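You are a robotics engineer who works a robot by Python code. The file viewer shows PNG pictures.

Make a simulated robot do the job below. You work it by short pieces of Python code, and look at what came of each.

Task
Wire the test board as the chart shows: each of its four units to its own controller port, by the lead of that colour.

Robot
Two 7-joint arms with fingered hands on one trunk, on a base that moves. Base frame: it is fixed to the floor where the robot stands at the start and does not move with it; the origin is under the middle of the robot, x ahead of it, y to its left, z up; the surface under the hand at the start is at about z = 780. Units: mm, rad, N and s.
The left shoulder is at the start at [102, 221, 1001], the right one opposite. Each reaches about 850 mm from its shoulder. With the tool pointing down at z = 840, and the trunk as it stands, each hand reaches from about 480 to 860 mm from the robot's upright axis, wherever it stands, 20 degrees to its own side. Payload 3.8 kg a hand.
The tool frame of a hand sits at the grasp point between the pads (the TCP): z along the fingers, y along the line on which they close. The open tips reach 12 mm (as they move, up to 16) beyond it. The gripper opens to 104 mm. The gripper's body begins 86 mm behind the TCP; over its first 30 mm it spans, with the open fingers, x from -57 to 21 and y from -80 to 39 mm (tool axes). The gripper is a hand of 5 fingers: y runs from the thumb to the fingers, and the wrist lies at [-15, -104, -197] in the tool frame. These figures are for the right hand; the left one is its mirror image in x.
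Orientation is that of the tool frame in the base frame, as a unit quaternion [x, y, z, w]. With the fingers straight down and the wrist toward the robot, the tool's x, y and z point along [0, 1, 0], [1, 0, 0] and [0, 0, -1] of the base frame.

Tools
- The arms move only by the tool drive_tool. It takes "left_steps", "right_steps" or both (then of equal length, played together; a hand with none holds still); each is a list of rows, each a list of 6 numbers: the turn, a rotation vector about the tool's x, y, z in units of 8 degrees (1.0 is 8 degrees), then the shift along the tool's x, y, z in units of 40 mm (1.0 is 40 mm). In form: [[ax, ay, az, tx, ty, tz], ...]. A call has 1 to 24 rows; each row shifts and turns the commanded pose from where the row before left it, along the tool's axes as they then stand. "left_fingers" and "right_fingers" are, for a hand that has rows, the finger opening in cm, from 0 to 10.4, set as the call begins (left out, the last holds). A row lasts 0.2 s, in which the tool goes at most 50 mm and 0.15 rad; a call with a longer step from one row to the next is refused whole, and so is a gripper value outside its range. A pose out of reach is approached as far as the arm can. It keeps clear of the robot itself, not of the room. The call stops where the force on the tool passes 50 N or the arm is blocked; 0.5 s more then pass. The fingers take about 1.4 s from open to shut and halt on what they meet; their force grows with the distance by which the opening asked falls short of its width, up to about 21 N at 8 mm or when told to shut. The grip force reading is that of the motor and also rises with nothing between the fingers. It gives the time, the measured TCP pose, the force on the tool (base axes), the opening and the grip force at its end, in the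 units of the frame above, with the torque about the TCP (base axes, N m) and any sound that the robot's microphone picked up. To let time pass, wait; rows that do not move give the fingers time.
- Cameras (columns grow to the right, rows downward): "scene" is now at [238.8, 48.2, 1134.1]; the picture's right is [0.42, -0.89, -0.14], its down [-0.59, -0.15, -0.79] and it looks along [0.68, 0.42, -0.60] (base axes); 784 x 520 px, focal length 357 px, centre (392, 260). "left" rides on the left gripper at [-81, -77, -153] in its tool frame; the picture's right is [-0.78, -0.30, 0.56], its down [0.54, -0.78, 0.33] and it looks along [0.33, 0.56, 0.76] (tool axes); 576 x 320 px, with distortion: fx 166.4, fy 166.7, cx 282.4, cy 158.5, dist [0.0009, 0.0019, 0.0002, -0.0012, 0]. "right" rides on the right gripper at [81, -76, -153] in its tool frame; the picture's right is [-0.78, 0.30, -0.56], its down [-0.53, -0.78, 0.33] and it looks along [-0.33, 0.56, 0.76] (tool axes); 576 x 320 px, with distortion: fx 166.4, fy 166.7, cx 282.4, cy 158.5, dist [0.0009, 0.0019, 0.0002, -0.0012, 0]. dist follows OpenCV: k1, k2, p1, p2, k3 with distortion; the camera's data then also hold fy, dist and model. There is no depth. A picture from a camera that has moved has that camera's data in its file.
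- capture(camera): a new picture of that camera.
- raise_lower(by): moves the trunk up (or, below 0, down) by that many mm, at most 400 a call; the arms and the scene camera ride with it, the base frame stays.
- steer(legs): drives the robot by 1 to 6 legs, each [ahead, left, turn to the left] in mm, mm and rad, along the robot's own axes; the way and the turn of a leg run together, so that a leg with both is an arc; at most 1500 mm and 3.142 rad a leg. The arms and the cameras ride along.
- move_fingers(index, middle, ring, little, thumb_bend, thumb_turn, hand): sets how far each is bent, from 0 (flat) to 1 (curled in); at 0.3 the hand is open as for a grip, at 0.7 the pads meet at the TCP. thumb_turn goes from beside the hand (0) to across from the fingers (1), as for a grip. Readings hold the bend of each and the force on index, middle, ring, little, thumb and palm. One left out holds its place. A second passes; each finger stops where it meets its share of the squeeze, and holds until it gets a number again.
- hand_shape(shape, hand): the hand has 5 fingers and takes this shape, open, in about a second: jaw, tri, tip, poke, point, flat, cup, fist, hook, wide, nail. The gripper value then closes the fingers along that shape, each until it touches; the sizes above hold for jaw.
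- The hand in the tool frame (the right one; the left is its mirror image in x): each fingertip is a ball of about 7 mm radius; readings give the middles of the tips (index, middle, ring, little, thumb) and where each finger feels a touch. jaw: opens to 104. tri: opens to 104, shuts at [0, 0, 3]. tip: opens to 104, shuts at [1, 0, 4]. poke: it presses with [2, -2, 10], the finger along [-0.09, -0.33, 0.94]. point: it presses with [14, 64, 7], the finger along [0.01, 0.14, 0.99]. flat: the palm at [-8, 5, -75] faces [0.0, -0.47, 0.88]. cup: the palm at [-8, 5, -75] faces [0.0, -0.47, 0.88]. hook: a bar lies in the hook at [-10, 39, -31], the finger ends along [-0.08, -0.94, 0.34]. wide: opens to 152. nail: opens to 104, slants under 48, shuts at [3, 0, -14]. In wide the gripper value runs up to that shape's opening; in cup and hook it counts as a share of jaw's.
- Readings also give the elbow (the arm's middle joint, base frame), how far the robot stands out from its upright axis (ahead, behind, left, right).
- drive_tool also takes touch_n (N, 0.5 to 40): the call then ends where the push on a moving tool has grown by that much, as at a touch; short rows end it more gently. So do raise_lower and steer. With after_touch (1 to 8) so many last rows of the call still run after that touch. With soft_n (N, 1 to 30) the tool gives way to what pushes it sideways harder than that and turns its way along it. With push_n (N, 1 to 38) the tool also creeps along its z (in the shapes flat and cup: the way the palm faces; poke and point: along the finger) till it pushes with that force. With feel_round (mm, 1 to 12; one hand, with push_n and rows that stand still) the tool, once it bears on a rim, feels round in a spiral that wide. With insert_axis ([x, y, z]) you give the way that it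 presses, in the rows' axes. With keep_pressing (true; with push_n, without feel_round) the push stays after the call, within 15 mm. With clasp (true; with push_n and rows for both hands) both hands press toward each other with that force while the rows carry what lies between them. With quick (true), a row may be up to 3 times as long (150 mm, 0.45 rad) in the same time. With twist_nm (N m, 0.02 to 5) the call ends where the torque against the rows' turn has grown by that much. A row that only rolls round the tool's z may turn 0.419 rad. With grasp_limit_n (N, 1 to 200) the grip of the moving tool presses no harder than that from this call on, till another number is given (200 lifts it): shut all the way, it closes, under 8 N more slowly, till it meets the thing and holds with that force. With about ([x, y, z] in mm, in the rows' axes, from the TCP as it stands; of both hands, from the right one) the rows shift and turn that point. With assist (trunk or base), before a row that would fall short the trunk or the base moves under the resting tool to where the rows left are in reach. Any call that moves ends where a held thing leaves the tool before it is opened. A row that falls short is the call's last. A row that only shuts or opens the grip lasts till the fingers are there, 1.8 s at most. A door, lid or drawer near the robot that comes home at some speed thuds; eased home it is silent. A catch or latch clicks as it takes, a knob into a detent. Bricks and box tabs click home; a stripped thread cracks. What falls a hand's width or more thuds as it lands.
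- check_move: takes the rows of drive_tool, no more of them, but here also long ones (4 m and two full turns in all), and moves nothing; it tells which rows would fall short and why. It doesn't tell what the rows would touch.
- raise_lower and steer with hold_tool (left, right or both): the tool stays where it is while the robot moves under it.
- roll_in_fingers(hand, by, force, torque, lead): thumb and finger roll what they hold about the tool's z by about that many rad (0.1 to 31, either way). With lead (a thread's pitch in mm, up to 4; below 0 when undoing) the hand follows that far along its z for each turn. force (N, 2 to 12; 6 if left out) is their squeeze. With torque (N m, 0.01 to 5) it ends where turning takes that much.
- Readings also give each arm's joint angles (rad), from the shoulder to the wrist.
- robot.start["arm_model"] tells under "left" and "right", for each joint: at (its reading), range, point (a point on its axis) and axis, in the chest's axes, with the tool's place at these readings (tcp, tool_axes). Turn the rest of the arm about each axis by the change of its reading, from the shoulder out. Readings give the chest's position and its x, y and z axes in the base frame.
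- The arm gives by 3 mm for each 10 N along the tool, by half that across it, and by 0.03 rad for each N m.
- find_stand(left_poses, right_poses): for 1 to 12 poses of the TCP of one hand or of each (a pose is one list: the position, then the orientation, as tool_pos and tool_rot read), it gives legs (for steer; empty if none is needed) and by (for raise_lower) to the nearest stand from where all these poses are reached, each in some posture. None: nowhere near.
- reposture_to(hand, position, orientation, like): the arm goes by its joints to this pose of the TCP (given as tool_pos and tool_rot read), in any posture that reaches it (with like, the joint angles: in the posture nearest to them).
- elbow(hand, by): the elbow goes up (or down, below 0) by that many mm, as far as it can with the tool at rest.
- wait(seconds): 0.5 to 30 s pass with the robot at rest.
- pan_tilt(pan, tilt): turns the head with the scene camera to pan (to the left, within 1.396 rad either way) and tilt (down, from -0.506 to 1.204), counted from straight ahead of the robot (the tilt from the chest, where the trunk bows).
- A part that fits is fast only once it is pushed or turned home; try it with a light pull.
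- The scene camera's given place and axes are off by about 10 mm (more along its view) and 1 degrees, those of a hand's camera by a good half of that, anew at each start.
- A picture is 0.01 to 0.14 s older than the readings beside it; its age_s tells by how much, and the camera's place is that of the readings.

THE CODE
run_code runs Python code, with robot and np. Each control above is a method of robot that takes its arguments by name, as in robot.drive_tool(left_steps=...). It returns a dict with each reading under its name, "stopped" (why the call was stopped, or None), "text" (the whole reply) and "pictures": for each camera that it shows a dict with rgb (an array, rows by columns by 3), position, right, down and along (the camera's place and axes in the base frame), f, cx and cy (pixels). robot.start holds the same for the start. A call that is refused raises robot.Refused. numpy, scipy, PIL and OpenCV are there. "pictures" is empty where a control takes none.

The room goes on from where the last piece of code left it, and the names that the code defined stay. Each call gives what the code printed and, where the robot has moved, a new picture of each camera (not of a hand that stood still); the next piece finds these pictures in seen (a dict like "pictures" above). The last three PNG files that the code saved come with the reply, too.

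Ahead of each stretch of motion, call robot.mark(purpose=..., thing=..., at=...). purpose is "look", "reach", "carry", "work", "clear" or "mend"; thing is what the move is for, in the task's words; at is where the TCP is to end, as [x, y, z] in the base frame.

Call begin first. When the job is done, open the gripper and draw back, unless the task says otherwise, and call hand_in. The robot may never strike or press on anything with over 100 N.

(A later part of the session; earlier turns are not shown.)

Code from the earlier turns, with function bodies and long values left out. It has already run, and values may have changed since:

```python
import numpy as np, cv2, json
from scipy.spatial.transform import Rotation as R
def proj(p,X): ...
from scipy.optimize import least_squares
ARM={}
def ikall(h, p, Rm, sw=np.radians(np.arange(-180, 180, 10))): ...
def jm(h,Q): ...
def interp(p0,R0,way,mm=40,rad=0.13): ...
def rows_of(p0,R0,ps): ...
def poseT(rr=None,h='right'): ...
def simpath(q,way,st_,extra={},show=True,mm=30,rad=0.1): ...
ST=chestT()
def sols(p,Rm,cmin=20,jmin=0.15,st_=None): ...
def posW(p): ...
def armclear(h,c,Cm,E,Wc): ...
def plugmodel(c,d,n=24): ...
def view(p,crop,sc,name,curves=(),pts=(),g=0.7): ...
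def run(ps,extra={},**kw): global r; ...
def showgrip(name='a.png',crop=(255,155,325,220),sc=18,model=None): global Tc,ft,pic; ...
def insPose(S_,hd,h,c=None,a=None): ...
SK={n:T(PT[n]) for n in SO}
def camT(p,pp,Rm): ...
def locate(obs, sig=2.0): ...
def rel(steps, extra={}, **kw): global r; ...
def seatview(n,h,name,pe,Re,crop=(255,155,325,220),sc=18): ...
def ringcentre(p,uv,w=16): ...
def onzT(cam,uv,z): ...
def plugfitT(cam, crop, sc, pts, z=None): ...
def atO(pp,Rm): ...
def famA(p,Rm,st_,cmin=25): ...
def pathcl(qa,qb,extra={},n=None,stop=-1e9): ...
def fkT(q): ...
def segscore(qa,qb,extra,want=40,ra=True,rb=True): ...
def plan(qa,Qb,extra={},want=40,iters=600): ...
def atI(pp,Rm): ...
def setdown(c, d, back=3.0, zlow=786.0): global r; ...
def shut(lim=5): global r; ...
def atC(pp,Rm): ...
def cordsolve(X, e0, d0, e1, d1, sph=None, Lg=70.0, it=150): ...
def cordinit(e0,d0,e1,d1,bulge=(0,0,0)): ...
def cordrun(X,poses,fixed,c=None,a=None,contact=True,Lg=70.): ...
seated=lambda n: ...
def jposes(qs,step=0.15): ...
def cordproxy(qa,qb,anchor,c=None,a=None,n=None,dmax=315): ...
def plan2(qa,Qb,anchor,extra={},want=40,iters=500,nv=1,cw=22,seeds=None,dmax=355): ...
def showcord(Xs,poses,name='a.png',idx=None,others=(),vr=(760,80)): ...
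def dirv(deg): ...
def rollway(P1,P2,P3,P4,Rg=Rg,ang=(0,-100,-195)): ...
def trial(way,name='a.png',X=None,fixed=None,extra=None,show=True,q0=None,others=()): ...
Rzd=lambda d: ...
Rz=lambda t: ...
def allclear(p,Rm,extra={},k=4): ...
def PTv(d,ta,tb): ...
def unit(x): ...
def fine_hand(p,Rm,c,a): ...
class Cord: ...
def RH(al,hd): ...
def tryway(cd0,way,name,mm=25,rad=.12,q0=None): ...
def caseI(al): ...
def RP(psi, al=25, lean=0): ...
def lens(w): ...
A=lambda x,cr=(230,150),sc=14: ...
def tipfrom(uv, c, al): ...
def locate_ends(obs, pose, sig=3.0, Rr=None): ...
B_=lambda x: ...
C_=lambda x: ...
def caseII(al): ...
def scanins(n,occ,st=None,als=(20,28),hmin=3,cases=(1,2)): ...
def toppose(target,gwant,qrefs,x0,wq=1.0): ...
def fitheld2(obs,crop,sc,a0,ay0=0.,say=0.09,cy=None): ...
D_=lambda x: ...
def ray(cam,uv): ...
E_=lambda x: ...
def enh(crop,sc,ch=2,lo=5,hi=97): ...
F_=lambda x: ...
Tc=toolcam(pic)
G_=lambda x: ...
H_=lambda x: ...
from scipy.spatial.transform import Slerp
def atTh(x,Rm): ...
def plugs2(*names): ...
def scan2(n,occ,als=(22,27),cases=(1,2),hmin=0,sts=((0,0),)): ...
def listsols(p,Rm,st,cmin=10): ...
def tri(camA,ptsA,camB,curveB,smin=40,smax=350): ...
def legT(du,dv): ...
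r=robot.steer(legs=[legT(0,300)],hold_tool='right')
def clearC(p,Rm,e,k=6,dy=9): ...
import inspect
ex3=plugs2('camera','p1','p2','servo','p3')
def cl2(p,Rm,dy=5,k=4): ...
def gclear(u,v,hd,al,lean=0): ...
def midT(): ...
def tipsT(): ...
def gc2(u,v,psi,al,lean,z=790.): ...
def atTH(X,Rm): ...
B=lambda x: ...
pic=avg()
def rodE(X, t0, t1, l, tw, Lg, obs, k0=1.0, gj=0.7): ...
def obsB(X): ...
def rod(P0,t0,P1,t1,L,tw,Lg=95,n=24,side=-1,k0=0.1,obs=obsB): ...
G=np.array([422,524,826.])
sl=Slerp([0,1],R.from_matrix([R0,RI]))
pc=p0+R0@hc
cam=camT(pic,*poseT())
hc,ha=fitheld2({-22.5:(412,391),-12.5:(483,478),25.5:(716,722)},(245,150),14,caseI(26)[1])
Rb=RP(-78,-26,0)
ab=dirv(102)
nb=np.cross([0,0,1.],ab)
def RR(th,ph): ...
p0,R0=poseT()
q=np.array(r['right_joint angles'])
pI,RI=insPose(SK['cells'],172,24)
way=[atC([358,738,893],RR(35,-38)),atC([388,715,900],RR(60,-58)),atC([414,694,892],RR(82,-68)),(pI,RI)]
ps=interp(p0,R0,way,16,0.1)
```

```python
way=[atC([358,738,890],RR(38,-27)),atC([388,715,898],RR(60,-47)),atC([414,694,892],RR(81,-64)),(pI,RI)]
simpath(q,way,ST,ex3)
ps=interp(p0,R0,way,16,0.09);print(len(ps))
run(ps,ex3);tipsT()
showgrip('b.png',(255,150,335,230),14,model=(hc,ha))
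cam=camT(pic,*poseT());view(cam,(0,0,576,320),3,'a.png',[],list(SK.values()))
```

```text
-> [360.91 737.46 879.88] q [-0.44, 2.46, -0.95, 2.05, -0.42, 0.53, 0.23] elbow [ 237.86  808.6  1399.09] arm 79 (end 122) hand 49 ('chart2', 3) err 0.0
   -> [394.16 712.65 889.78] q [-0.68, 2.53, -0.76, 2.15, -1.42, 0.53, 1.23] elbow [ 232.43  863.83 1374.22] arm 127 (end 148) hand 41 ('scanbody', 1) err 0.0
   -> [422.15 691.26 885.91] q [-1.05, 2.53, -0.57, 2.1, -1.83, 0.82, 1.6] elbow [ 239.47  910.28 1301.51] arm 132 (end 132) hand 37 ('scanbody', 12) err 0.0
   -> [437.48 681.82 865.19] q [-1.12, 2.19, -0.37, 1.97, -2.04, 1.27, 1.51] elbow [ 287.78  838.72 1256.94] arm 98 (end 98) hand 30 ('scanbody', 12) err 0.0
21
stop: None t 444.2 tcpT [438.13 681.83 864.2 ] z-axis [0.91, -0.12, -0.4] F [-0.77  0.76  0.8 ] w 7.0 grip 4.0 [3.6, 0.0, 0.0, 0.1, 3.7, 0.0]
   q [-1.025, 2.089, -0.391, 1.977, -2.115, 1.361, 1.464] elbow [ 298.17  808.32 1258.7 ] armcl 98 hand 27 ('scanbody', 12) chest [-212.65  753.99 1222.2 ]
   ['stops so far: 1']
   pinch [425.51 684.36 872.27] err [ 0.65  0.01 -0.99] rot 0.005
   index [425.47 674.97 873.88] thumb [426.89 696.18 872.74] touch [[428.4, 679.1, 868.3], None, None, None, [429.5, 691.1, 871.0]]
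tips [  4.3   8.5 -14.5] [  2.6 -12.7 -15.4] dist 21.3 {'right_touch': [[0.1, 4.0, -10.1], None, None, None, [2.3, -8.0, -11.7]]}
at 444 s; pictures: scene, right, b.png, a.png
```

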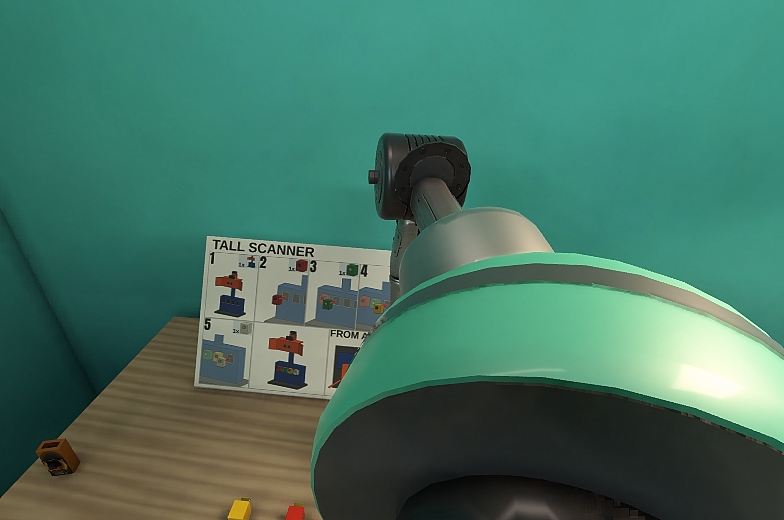

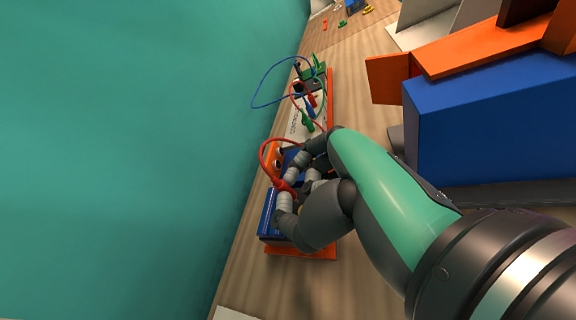

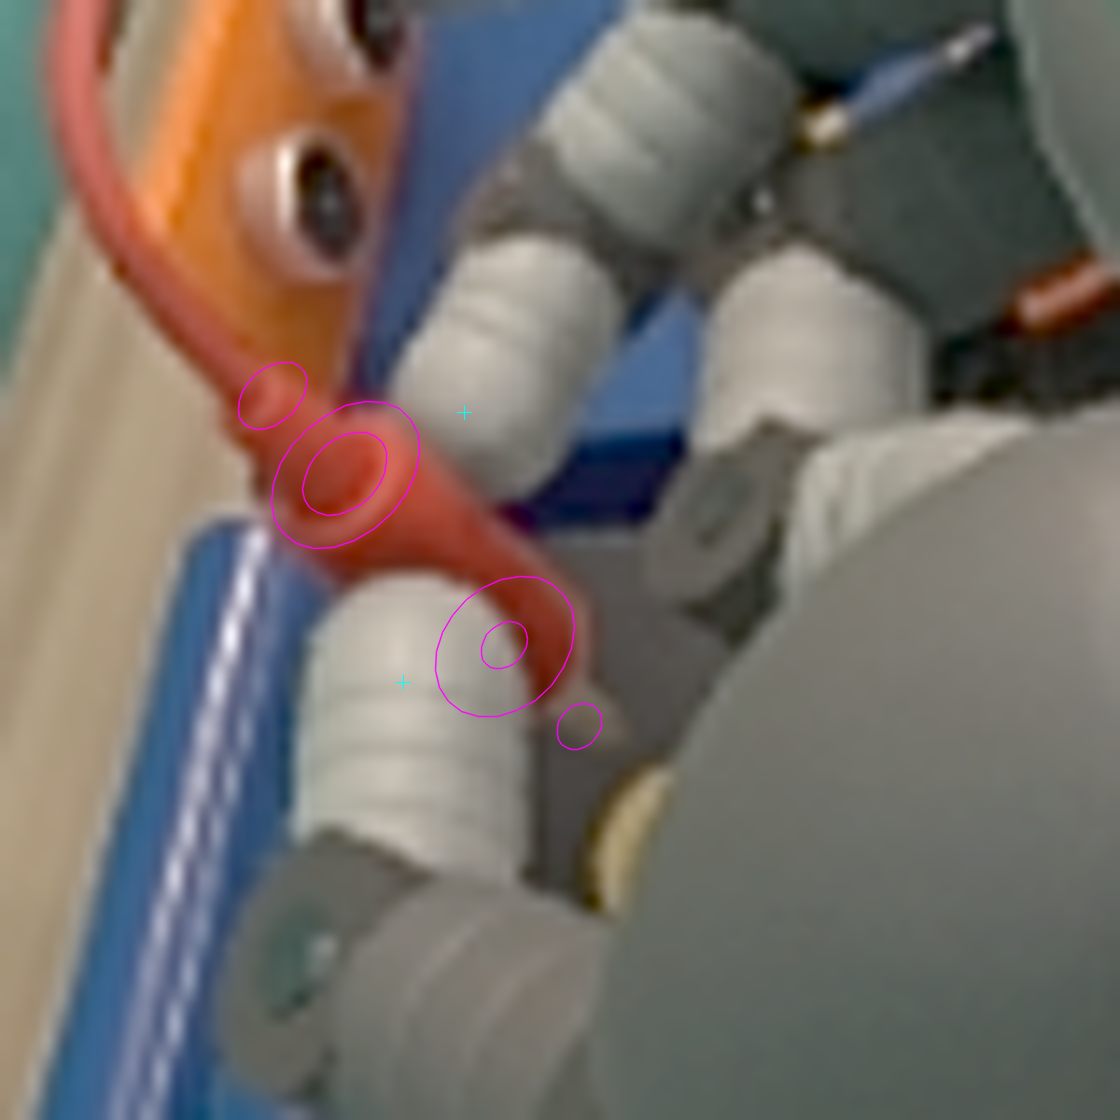

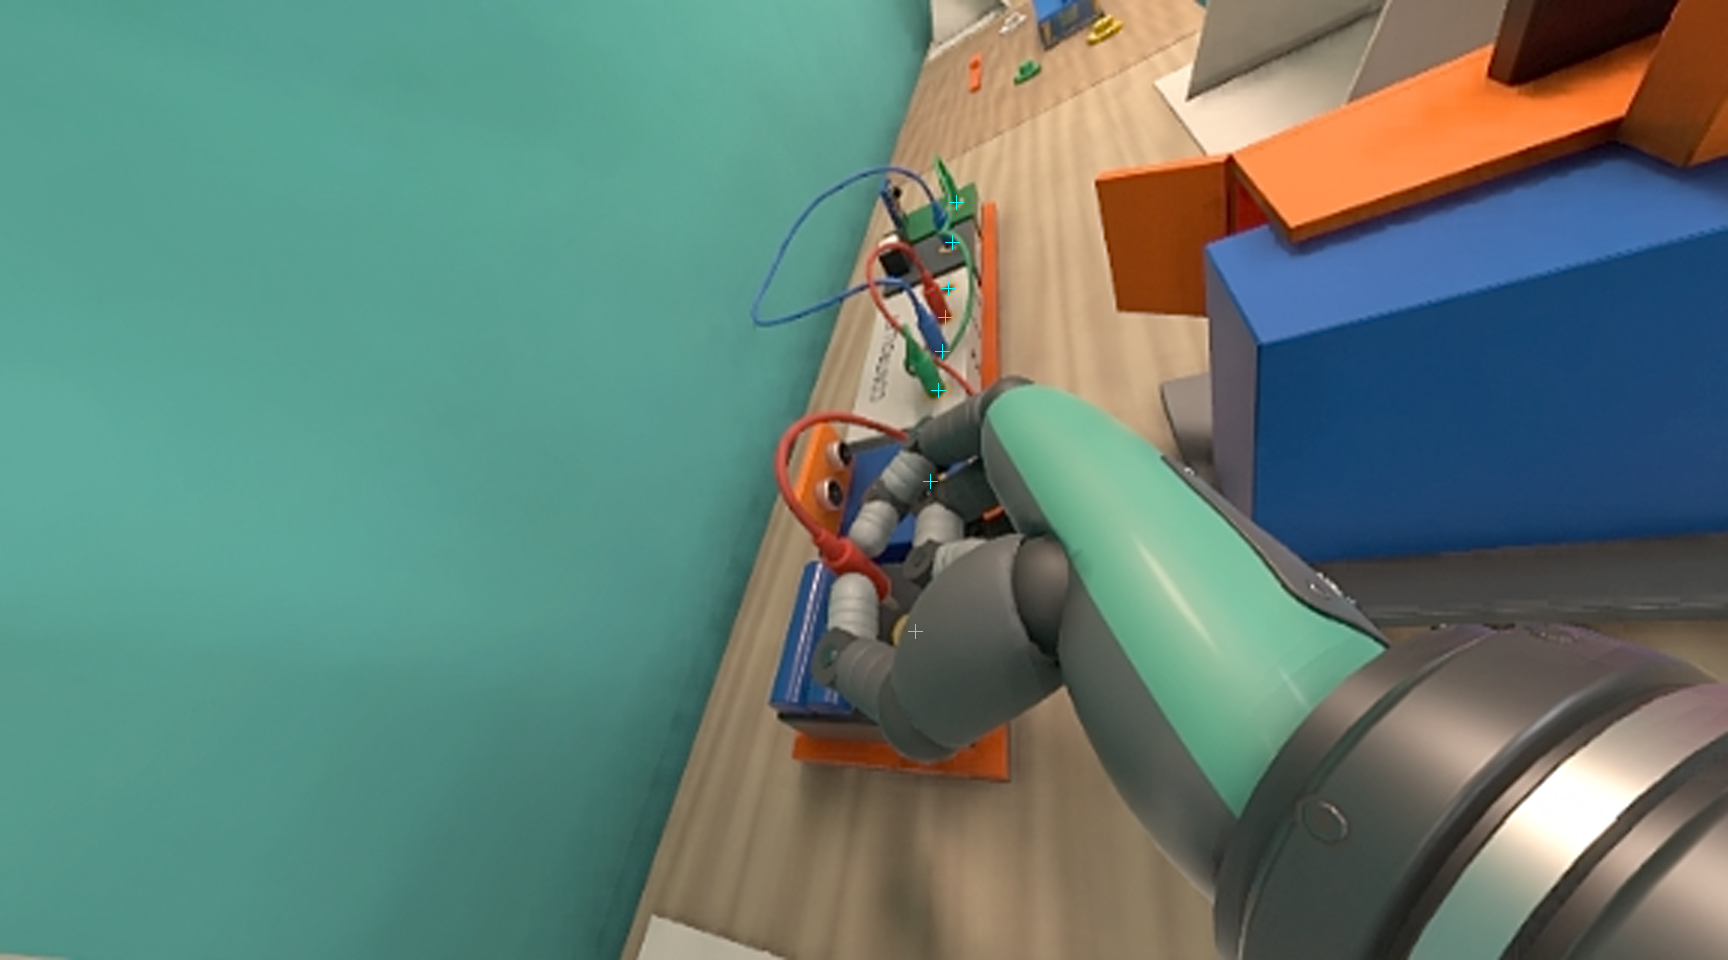

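```python
hc,ha=fitheld2({-22.5:(254,413),-12.5:(334,484),25.5:(604,728)},(255,150),14,caseI(20)[1])
view(Tc,(265,170,315,220),22,'b.png',plugmodel(hc,ha),[],g=0.45)
view(cam,(270,50,350,150),11,'a.png',[],list(SK.values()),g=0.7)
for hd in(160,166,172,178):
    pI,RI=insPose(SK['cells'],hd,-9);print(hd,allclear(pI,RI,ex3,4));pI,RI=insPose(SK['cells'],hd,-13.5);print('   full',allclear(pI,RI,ex3,2))
```

```text
centre [  0.29  -2.   -10.42] axis [-0.948, 0.018, 0.319] alpha 18.6 tip [-23.88  -1.56  -2.29] cost 0.6
160 [(5.6, 'board', 9), (12.4, 'table', 8), (12.6, 'fcells', 3), (17.7, 'plate', 11)]
   full [(1.6, 'board', 9), (7.9, 'table', 8)]
166 [(5.7, 'board', 9), (12.4, 'table', 8), (16.3, 'fcells', 3), (18.7, 'plate', 11)]
   full [(1.8, 'board', 9), (7.9, 'table', 8)]
172 [(5.7, 'board', 9), (12.4, 'table', 8), (19.1, 'plate', 7), (20.1, 'fcells', 3)]
   full [(1.8, 'board', 9), (7.9, 'table', 8)]
178 [(5.6, 'board', 6), (12.4, 'table', 8), (18.2, 'plate', 7), (23.0, 'scanbody', 13)]
   full [(1.7, 'board', 9), (7.9, 'table', 8)]
at 444 s; pictures: b.png, a.png
```

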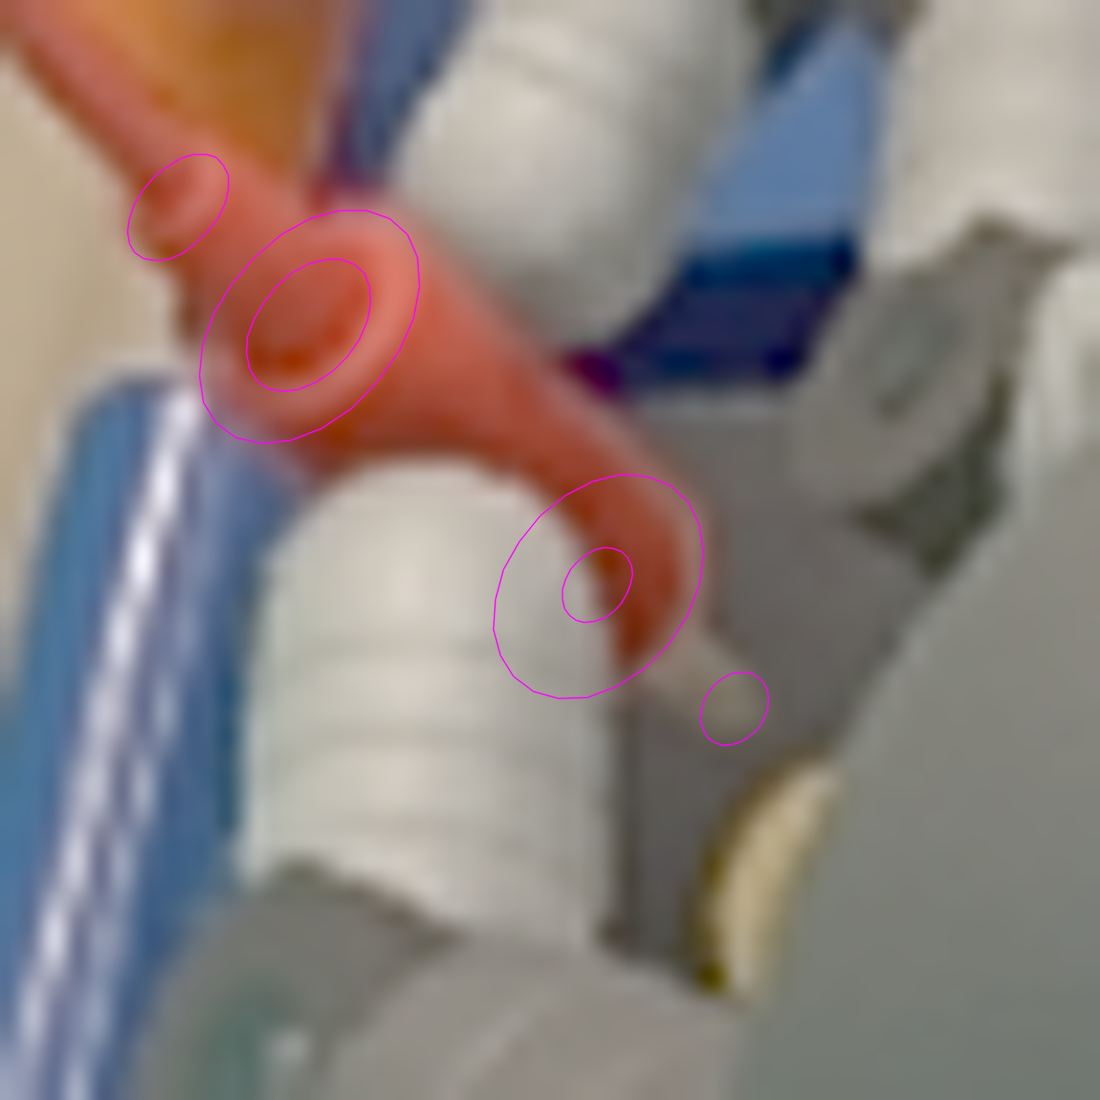

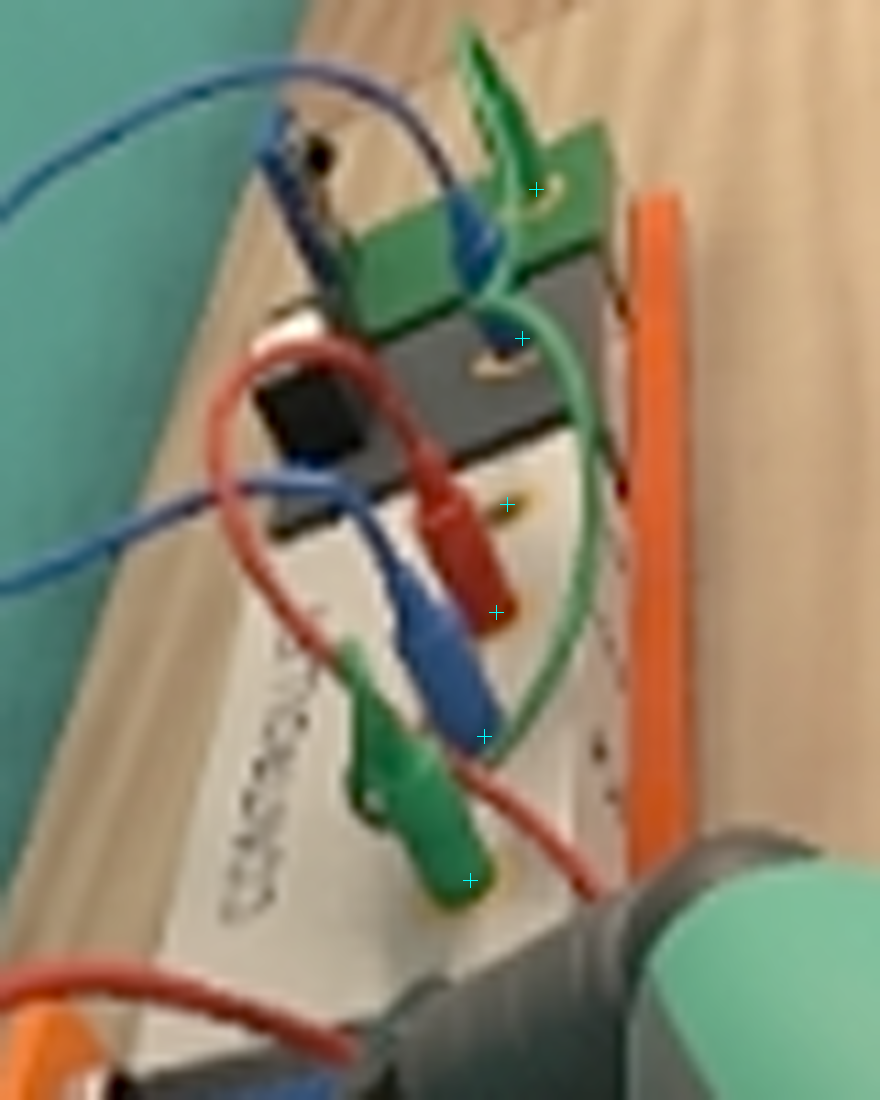

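```python
p0,R0=poseT()
pI,RI=insPose(SK['cells']+[0.7,0,0],172,8)
run(interp(p0,R0,[(pI,RI)],5,0.03),ex3);tipsT()
showgrip('b.png',(275,180,315,220),26,model=None)
cam=camT(pic,*poseT());t=np.linspace(0,2*np.pi,40)
ring=lambda S,rad:S+rad*np.c_[np.cos(t),np.sin(t),0*t]
view(cam,(275,180,315,220),26,'a.png',[ring(SK['cells'],9.5),ring(SK['cells'],2.2)],[],g=0.5)
```

```text
stop: None t 445.4 tcpT [437.27 681.08 850.9 ] z-axis [0.94, -0.13, -0.31] F [0.45 0.22 0.1 ] w 7.0 grip 4.1 [3.5, 0.1, 0.1, 0.0, 3.6, 0.0]
   q [-1.162, 1.895, -0.173, 1.887, -2.238, 1.552, 1.463] elbow [ 301.62  767.31 1223.1 ] armcl 70 hand 17 ('board', 7) chest [-211.32  754.55 1225.5 ]
   ['stops so far: 1']
   pinch [424.   683.73 857.81] err [-1.39 -0.17  0.43] rot 0.007
   index [423.7  674.34 859.35] thumb [425.34 695.65 858.63] touch [[428.4, 678.4, 856.1], None, None, None, [428.2, 690.8, 857.2]]
tips [  4.3   8.5 -14.5] [  2.7 -12.8 -15.6] dist 21.4 {'right_touch': [[2.4, 3.9, -9.6], None, None, None, [2.5, -8.4, -11.8]]}
at 445 s; pictures: scene, right, b.png, a.png
```

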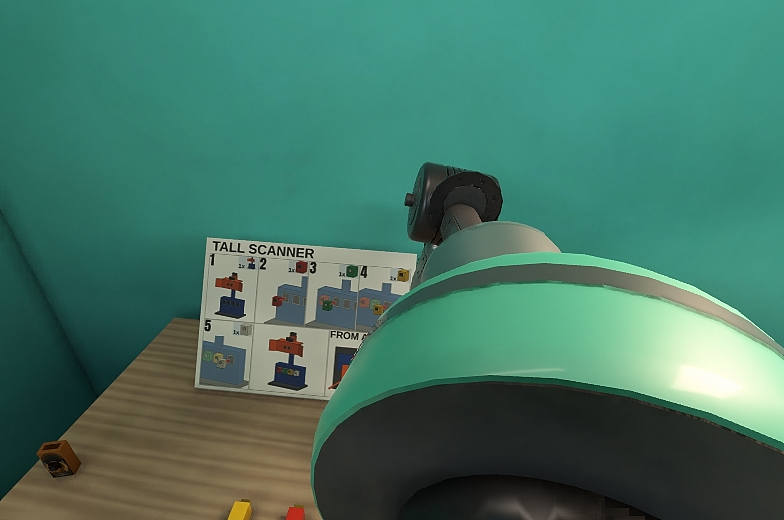

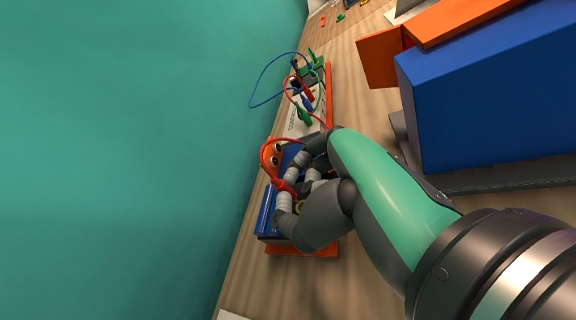

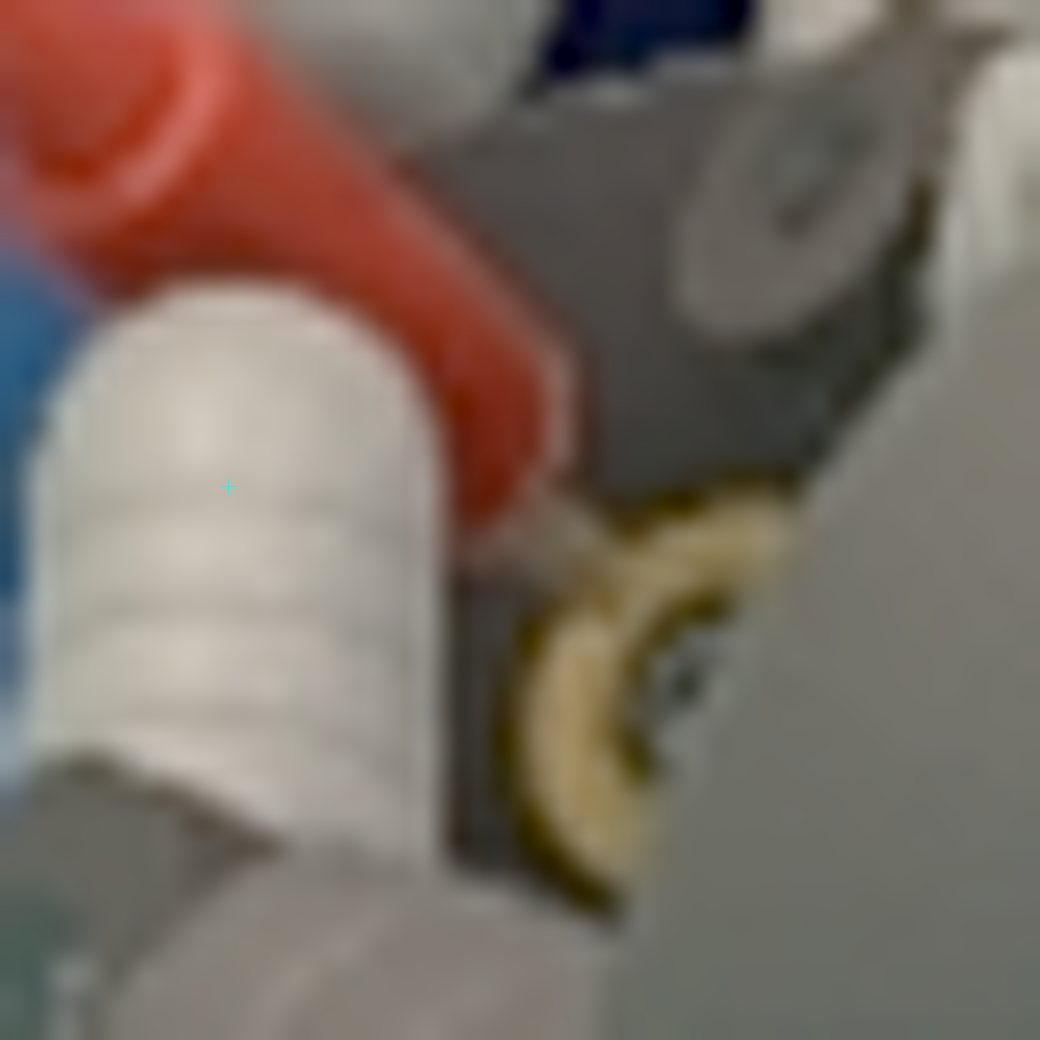

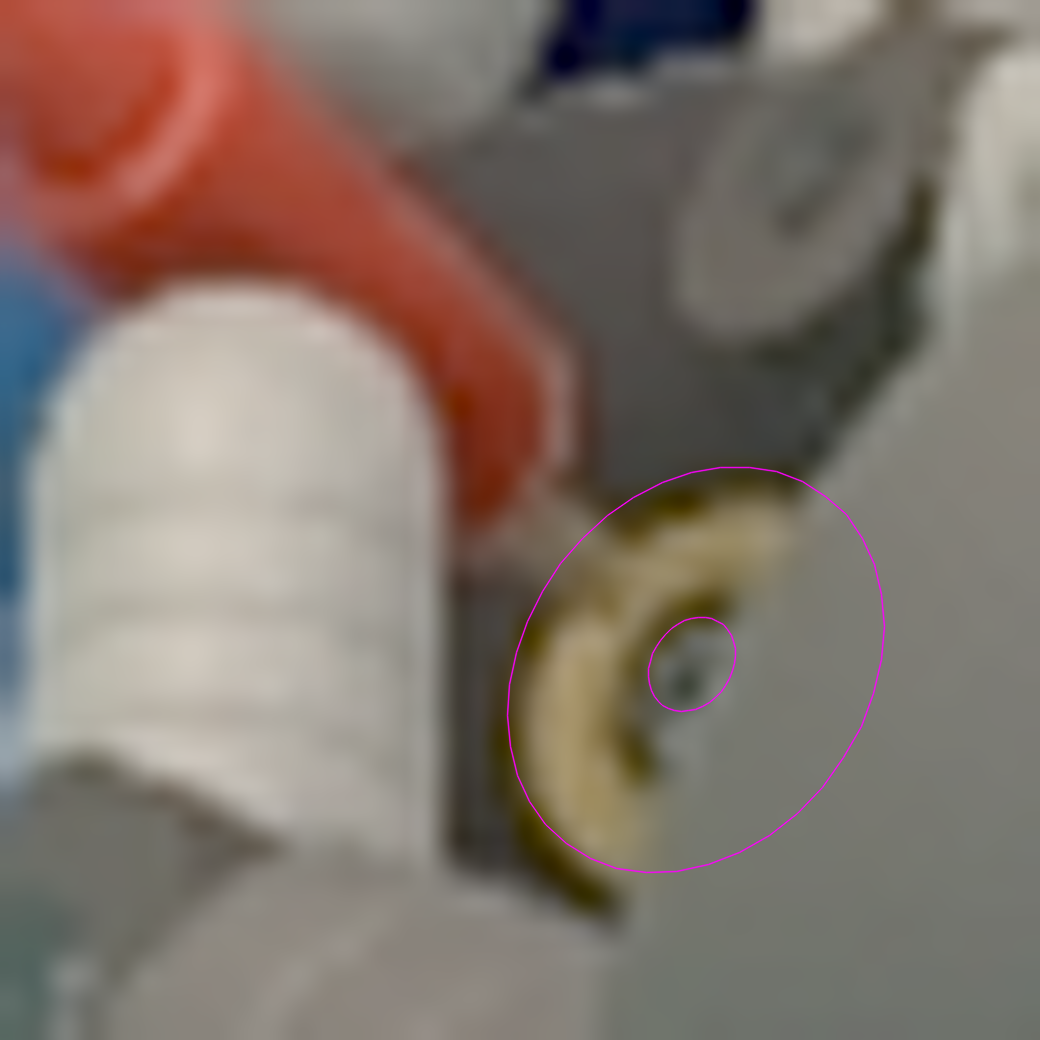

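```python
pT,RT=locate({'cells':A((700,694),(275,180),26)},sig=2)
camM=camT(pic,pT,RT)
def tipI(uv,c,a):
    t=c+25.5*a
    o=least_squares(lambda X:np.r_[(proj(Tc,X)-uv)/0.2,(X-t)/2],t);return o.x
tp=tipI(A((606,582),(275,180),26),hc,ha);e=pT+RT@tp-SK['cells'];los=unit((SK['cells']-cam['position'])*[1,1,0]);perp=np.array([-los[1],los[0],0])
print(tp,e,e@los,e@perp,los,RT@ha)
view(camM,(275,180,315,220),26,'a.png',[ring(SK['cells'],9.5),ring(SK['cells'],5),ring(SK['cells'],2.2)]+[pT+x@RT.T for x in plugmodel(hc,ha)],[],g=0.5)
```

```text
shift [ 0.18 -1.08  0.67 -0.12  0.    0.04] res [-0.01 -0.04]
[-24.2   -1.9   -2.36] [-0.49 -0.79  9.29] 0.12859531911027652 -0.9222390439320792 [ 0.77 -0.64 -0.  ] [ 0.01  0.   -1.  ]
at 445 s; pictures: a.png
```

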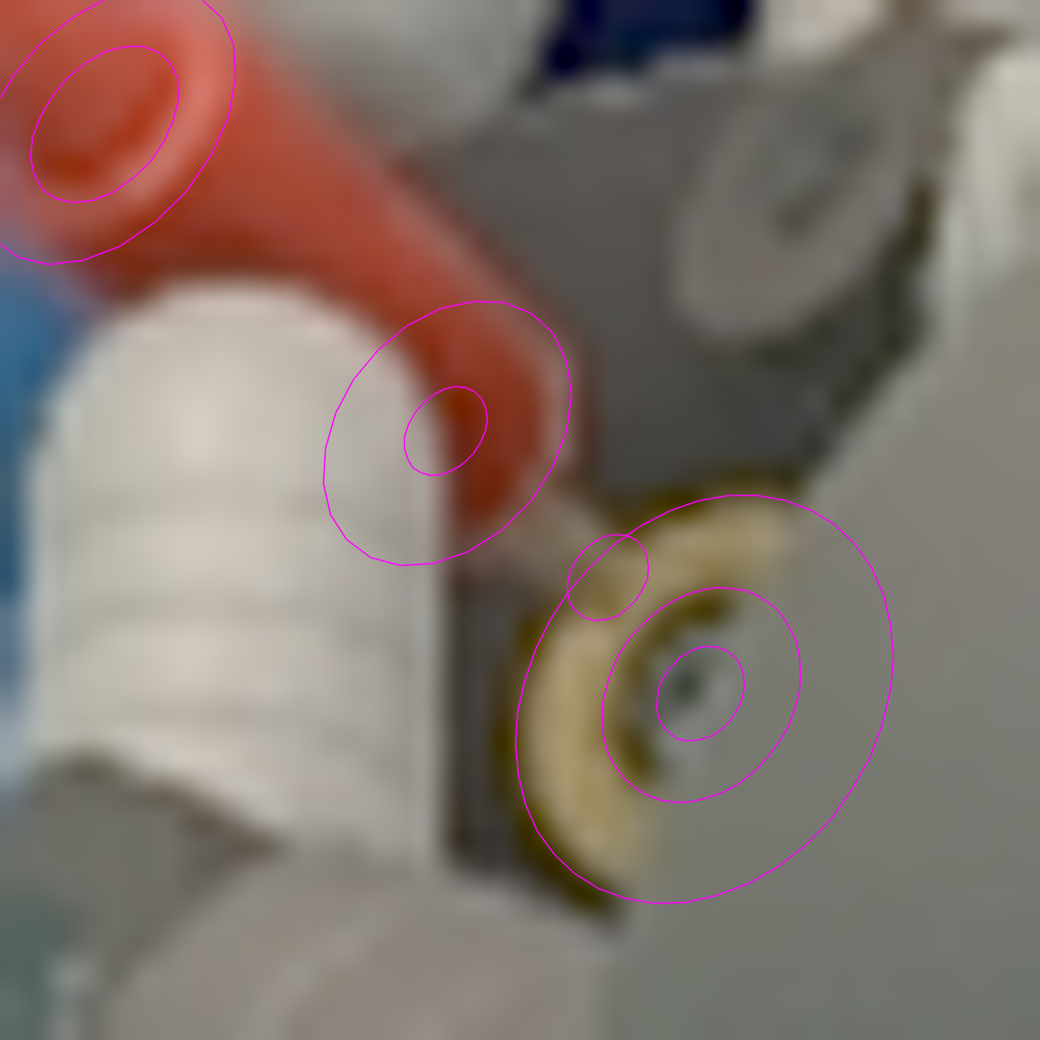

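```python
robot.mark(purpose='work',thing='red lead plug into the CELLS socket',at=posW(poseT()[0]+[0,0,-20]))
rel([(0.25,0.4,-2.5)]*2+[(0,0,-1)]*9,ex3,touch_n=2.5);tipsT()
showgrip('b.png',(265,170,315,220),22,model=(hc,ha))
```

```text
stop: stopped in row 11 (right hand): the force on the tool changed by as much as was asked; the commanded pose now lies on the row's line, as far along as the tool got t 448.2 tcpT [436.68 681.19 839.2 ] z-axis [0.94, -0.13, -0.31] F [-0.02 -0.61  0.2 ] w 6.3 grip 6.5 [5.3, 0.0, 0.0, 0.0, 5.6, 0.1]
   q [-0.935, 1.496, -0.148, 1.848, -2.576, 1.785, 1.197] elbow [ 295.74  664.65 1180.6 ] armcl 25 hand 10 ('board', 9) chest [-210.67  755.24 1223.4 ]
   ['stops so far: 1', "stopped in row 11 (right hand): the force on the tool changed by as much as was asked; the commanded pose now lies on the row's line, as far along as the tool got"]
   moved [ -0.59   0.11 -11.7 ] tip z 816.8 touch [[1.0, 3.8, -9.1], None, None, None, [0.6, -8.5, -9.8]]
   index [423.14 674.41 847.66] thumb [424.72 695.73 846.95] touch [[427.9, 678.6, 842.9], None, None, None, [428.9, 690.8, 843.0]]
tips [  4.3   8.5 -14.5] [  2.7 -12.8 -15.6] dist 21.4 {'right_touch': [[1.0, 3.8, -9.1], None, None, None, [0.6, -8.5, -9.8]]}
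at 448 s; pictures: scene, right, b.png
```

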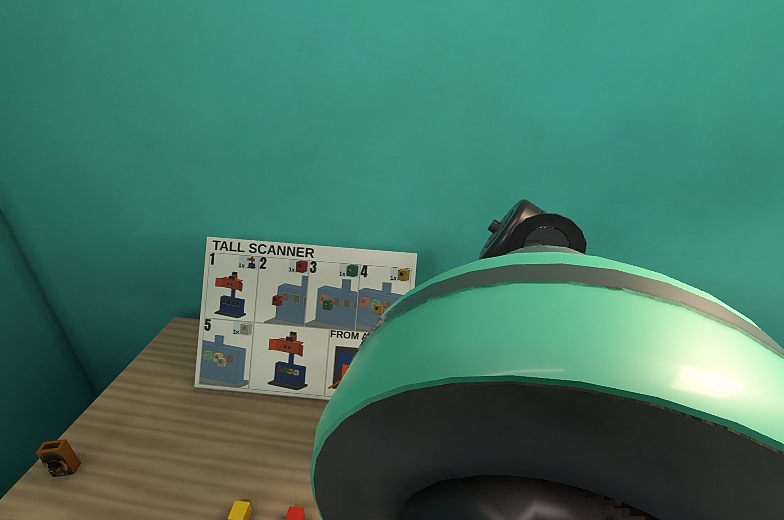

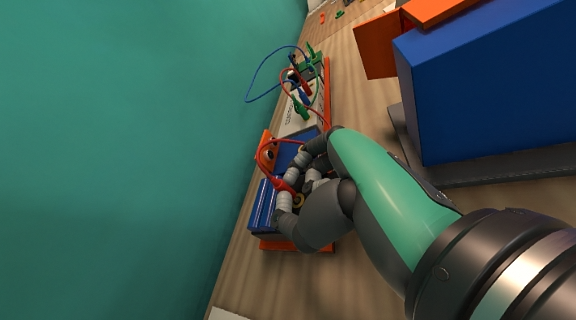

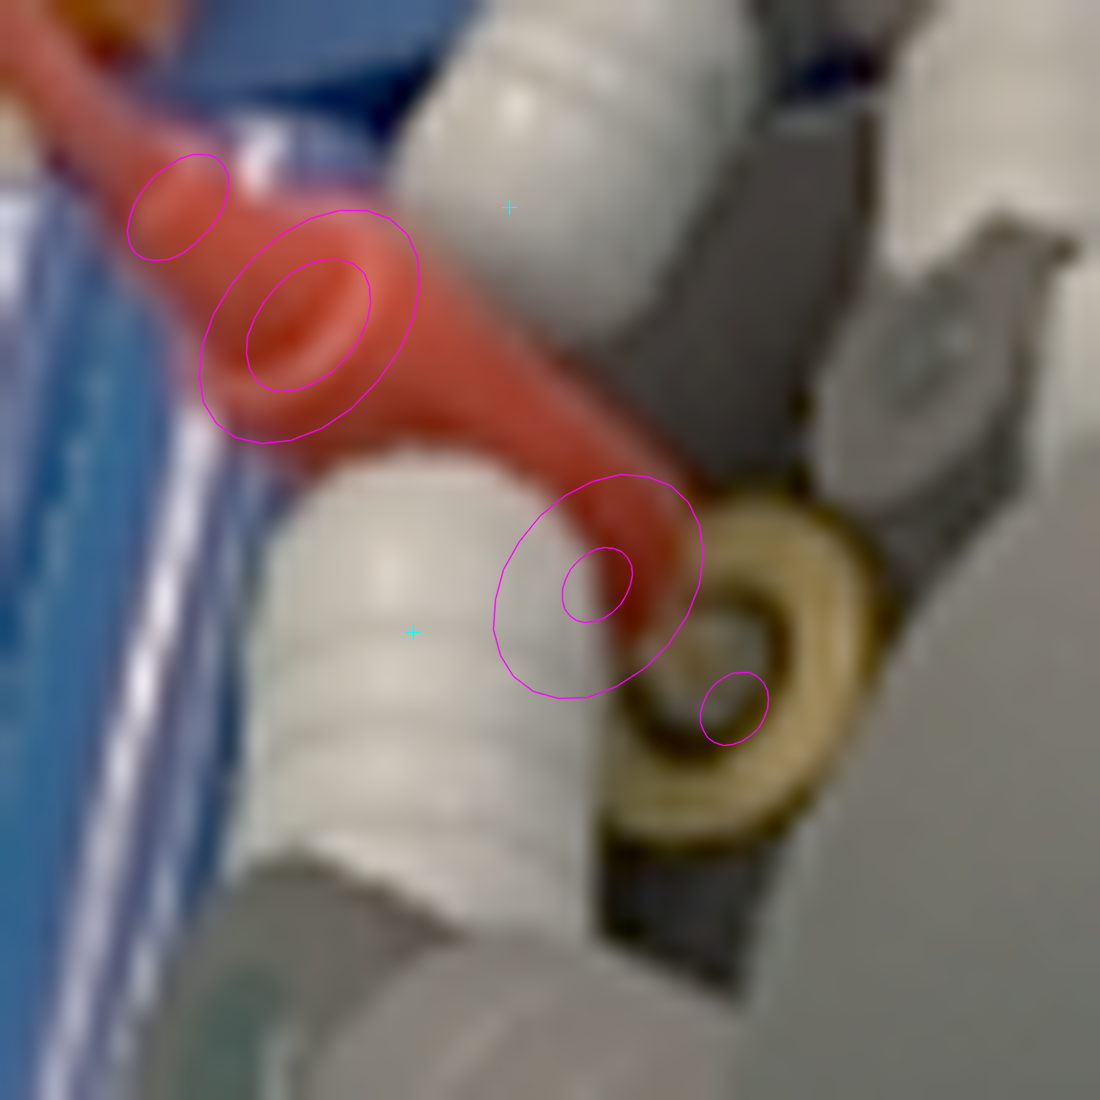

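```python
print(ARM['right']['rng'].round(2).tolist())
p0,R0=poseT()
Q,cl,E=sols(p0,R0,-50,0.03)
for q_,c_,e_ in zip(Q,cl,E):
    if q_[5]>0 and q_[2]<0.6 and q_[4]<0: print(q_.round(2).tolist(),'%.0f'%c_,e_.round(0))
pT,RT=locate({'cells':A((710,668),(265,170),22)},sig=2)
c2,a2=fitheld2({-22.5:(152,195),-12.5:(283,305)},(265,170),22,ha,ha[1],0.03)
camM=camT(pic,pT,RT);print('tip',pT+RT@(c2+26*a2)-SK['cells'],RT@a2)
view(camM,(265,170,315,220),22,'a.png',[ring(SK['cells'],9.5),ring(SK['cells'],5),ring(SK['cells'],2.2)]+[pT+x@RT.T for x in plugmodel(c2,a2)],[],g=0.5)
```

```text
[[-1.15, 2.97], [-0.4, 2.57], [-2.57, 2.57], [0.03, 2.51], [-2.86, 2.86], [-2.01, 2.01], [-3.0, 3.0]]
[-0.92, 1.53, -0.18, 1.86, -2.55, 1.77, 1.23] 32 [ 297.  673. 1186.]
[-1.02, 1.47, -0.05, 1.86, -2.6, 1.8, 1.18] 20 [ 292.  659. 1180.]
[-1.03, 1.41, -0.0, 1.86, -2.66, 1.83, 1.13] 8 [ 287.  646. 1173.]
[-1.02, 1.35, 0.03, 1.86, -2.72, 1.85, 1.08] -3 [ 281.  633. 1165.]
[-1.01, 1.29, 0.06, 1.86, -2.78, 1.87, 1.03] -13 [ 274.  621. 1158.]
shift [ 1.27  0.74  0.43  0.06 -0.08 -0.04] res [-0.05  0.02]
centre [ 1.42 -1.8  -9.73] axis [-0.946, 0.016, 0.323] alpha 18.9 tip [-22.71  -1.39  -1.49] cost 1.5
tip [ 1.19  0.43 -2.01] [ 0.01  0.   -1.  ]
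at 448 s; pictures: a.png
```

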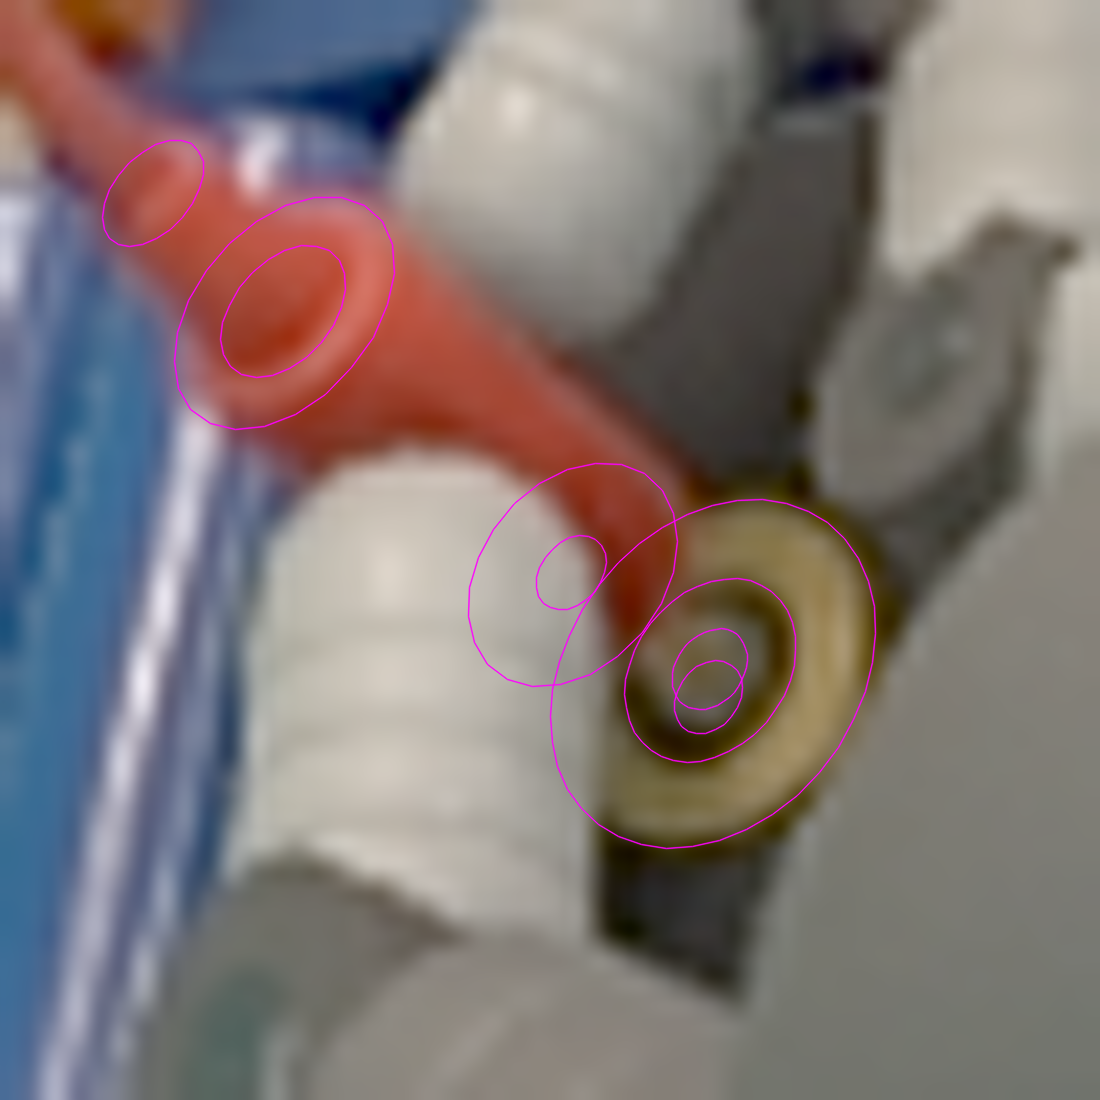

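```python
hc,ha=c2,a2
def family(p,Rm,st,step=1.0):
    c,Cm=st;Q,E,Wc=ikall('right',Cm.T@(p-c),Cm.T@Rm,np.radians(np.arange(-180,180,step)))
    if not len(Q): return Q,[],[]
    cl,Ew=armclear('right',c,Cm,E,Wc);m=(Q[:,5]>0)&(Q[:,4]<0)&(Q[:,2]<0.6)&(Q[:,3]>0.4);return Q[m],cl[m],Ew[m]
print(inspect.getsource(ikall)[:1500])
for hd in(160,172,182):
    pI,RI=insPose(SK['cells'],hd,-8)
    for st in((0,0,0),(0,0,-40),(0,40,0),(0,-40,0),(-30,0,0)):
        Q,cl,E=family(pI,RI,(ST[0]+st,ST[1]))
        if not len(Q): print(hd,st,'none');continue
        mg=jm('right',Q);sc=np.minimum(cl,60)/60+np.minimum(mg,.3)/.3;i=sc.argmax()
        print(hd,st,len(Q),Q[i].round(2).tolist(),'cl %.0f mg %.2f'%(cl[i],mg[i]),E[i].round(0))
```

```text
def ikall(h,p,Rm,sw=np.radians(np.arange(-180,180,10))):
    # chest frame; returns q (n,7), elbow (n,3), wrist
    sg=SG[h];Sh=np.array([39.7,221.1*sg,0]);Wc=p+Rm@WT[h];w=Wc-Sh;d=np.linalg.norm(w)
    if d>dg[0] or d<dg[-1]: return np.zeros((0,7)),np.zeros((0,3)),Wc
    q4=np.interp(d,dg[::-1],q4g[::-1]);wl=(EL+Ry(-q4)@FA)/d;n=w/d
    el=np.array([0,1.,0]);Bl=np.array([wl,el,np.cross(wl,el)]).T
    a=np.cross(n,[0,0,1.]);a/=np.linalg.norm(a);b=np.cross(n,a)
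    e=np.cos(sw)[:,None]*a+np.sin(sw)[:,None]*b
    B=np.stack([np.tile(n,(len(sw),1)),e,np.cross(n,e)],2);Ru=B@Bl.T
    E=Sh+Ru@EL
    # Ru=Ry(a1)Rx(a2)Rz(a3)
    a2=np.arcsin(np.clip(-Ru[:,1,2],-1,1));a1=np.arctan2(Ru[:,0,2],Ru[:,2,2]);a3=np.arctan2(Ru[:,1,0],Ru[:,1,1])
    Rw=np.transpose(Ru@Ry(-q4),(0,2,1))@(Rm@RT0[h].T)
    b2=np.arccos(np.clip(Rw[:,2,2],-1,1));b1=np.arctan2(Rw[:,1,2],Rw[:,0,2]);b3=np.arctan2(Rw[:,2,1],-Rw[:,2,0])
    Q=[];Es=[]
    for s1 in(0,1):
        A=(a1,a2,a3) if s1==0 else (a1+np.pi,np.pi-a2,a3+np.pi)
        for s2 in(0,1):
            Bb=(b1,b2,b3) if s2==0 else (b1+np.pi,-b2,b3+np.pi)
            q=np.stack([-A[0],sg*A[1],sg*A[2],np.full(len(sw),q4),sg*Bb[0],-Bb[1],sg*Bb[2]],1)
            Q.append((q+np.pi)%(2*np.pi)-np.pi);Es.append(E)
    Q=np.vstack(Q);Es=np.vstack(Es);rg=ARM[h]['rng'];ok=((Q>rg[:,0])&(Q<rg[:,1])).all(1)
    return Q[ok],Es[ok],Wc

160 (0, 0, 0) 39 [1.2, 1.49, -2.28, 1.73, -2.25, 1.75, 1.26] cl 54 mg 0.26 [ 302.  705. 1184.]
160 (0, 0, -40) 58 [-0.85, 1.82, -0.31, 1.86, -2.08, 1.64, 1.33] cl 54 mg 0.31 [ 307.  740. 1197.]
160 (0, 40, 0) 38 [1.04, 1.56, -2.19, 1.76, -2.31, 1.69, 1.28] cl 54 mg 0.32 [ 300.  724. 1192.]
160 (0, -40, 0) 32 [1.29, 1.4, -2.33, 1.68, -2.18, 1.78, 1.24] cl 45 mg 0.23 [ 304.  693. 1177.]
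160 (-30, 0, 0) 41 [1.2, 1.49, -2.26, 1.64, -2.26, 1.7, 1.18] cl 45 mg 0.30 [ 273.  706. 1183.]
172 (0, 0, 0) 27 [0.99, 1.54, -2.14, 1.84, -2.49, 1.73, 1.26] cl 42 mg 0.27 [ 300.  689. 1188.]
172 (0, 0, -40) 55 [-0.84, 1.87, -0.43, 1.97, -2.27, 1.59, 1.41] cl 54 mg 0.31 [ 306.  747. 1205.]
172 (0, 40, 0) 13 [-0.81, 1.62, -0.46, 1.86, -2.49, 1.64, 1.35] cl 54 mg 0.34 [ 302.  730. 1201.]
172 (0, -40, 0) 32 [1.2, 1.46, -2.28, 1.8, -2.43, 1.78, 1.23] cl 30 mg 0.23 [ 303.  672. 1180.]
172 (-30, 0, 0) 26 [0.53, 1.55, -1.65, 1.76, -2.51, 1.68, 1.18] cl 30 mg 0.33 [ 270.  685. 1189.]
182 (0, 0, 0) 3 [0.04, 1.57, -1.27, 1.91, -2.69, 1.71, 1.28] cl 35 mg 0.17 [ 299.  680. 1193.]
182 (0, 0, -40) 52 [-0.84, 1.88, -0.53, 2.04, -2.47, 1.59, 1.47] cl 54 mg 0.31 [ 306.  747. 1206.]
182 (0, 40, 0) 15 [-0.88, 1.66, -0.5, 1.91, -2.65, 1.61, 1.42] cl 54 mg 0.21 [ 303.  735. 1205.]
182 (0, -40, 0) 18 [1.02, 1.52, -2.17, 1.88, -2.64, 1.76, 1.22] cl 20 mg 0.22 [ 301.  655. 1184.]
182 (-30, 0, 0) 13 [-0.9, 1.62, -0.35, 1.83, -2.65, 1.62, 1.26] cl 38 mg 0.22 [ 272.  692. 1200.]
at 448 s; pictures: none, as the robot has not moved
```

```python
rel([(0,0,-1)]*5,ex3,touch_n=5);tipsT()
showgrip('b.png',(265,170,315,220),22,model=(hc,ha))
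```

```text
stop: None t 449.7 tcpT [437.8  681.18 833.8 ] z-axis [0.94, -0.13, -0.32] F [-0.36  0.78  3.4 ] w 5.6 grip 7.0 [7.3, 0.1, 0.0, 0.0, 8.8, 0.0]
   q [-0.888, 1.499, -0.201, 1.843, -2.574, 1.778, 1.203] elbow [ 293.79  670.84 1175.3 ] armcl 23 hand 7 ('board', 9) chest [-211.95  755.49 1221.2 ]
   ['stops so far: 1']
   moved [ 1.12 -0.01 -5.4 ] tip z 812.3 touch [[2.3, 4.7, -10.5], None, None, None, [0.9, -8.1, -9.5]]
   index [424.7  673.19 843.43] thumb [425.85 695.71 841.58] touch [[428.0, 677.8, 839.2], None, None, None, [430.3, 690.4, 837.8]]
tips [  5.6   9.6 -14.3] [  2.7 -12.8 -15.6] dist 22.6 {'right_touch': [[2.3, 4.7, -10.5], None, None, None, [0.9, -8.1, -9.5]]}
at 450 s; pictures: scene, right, b.png
```

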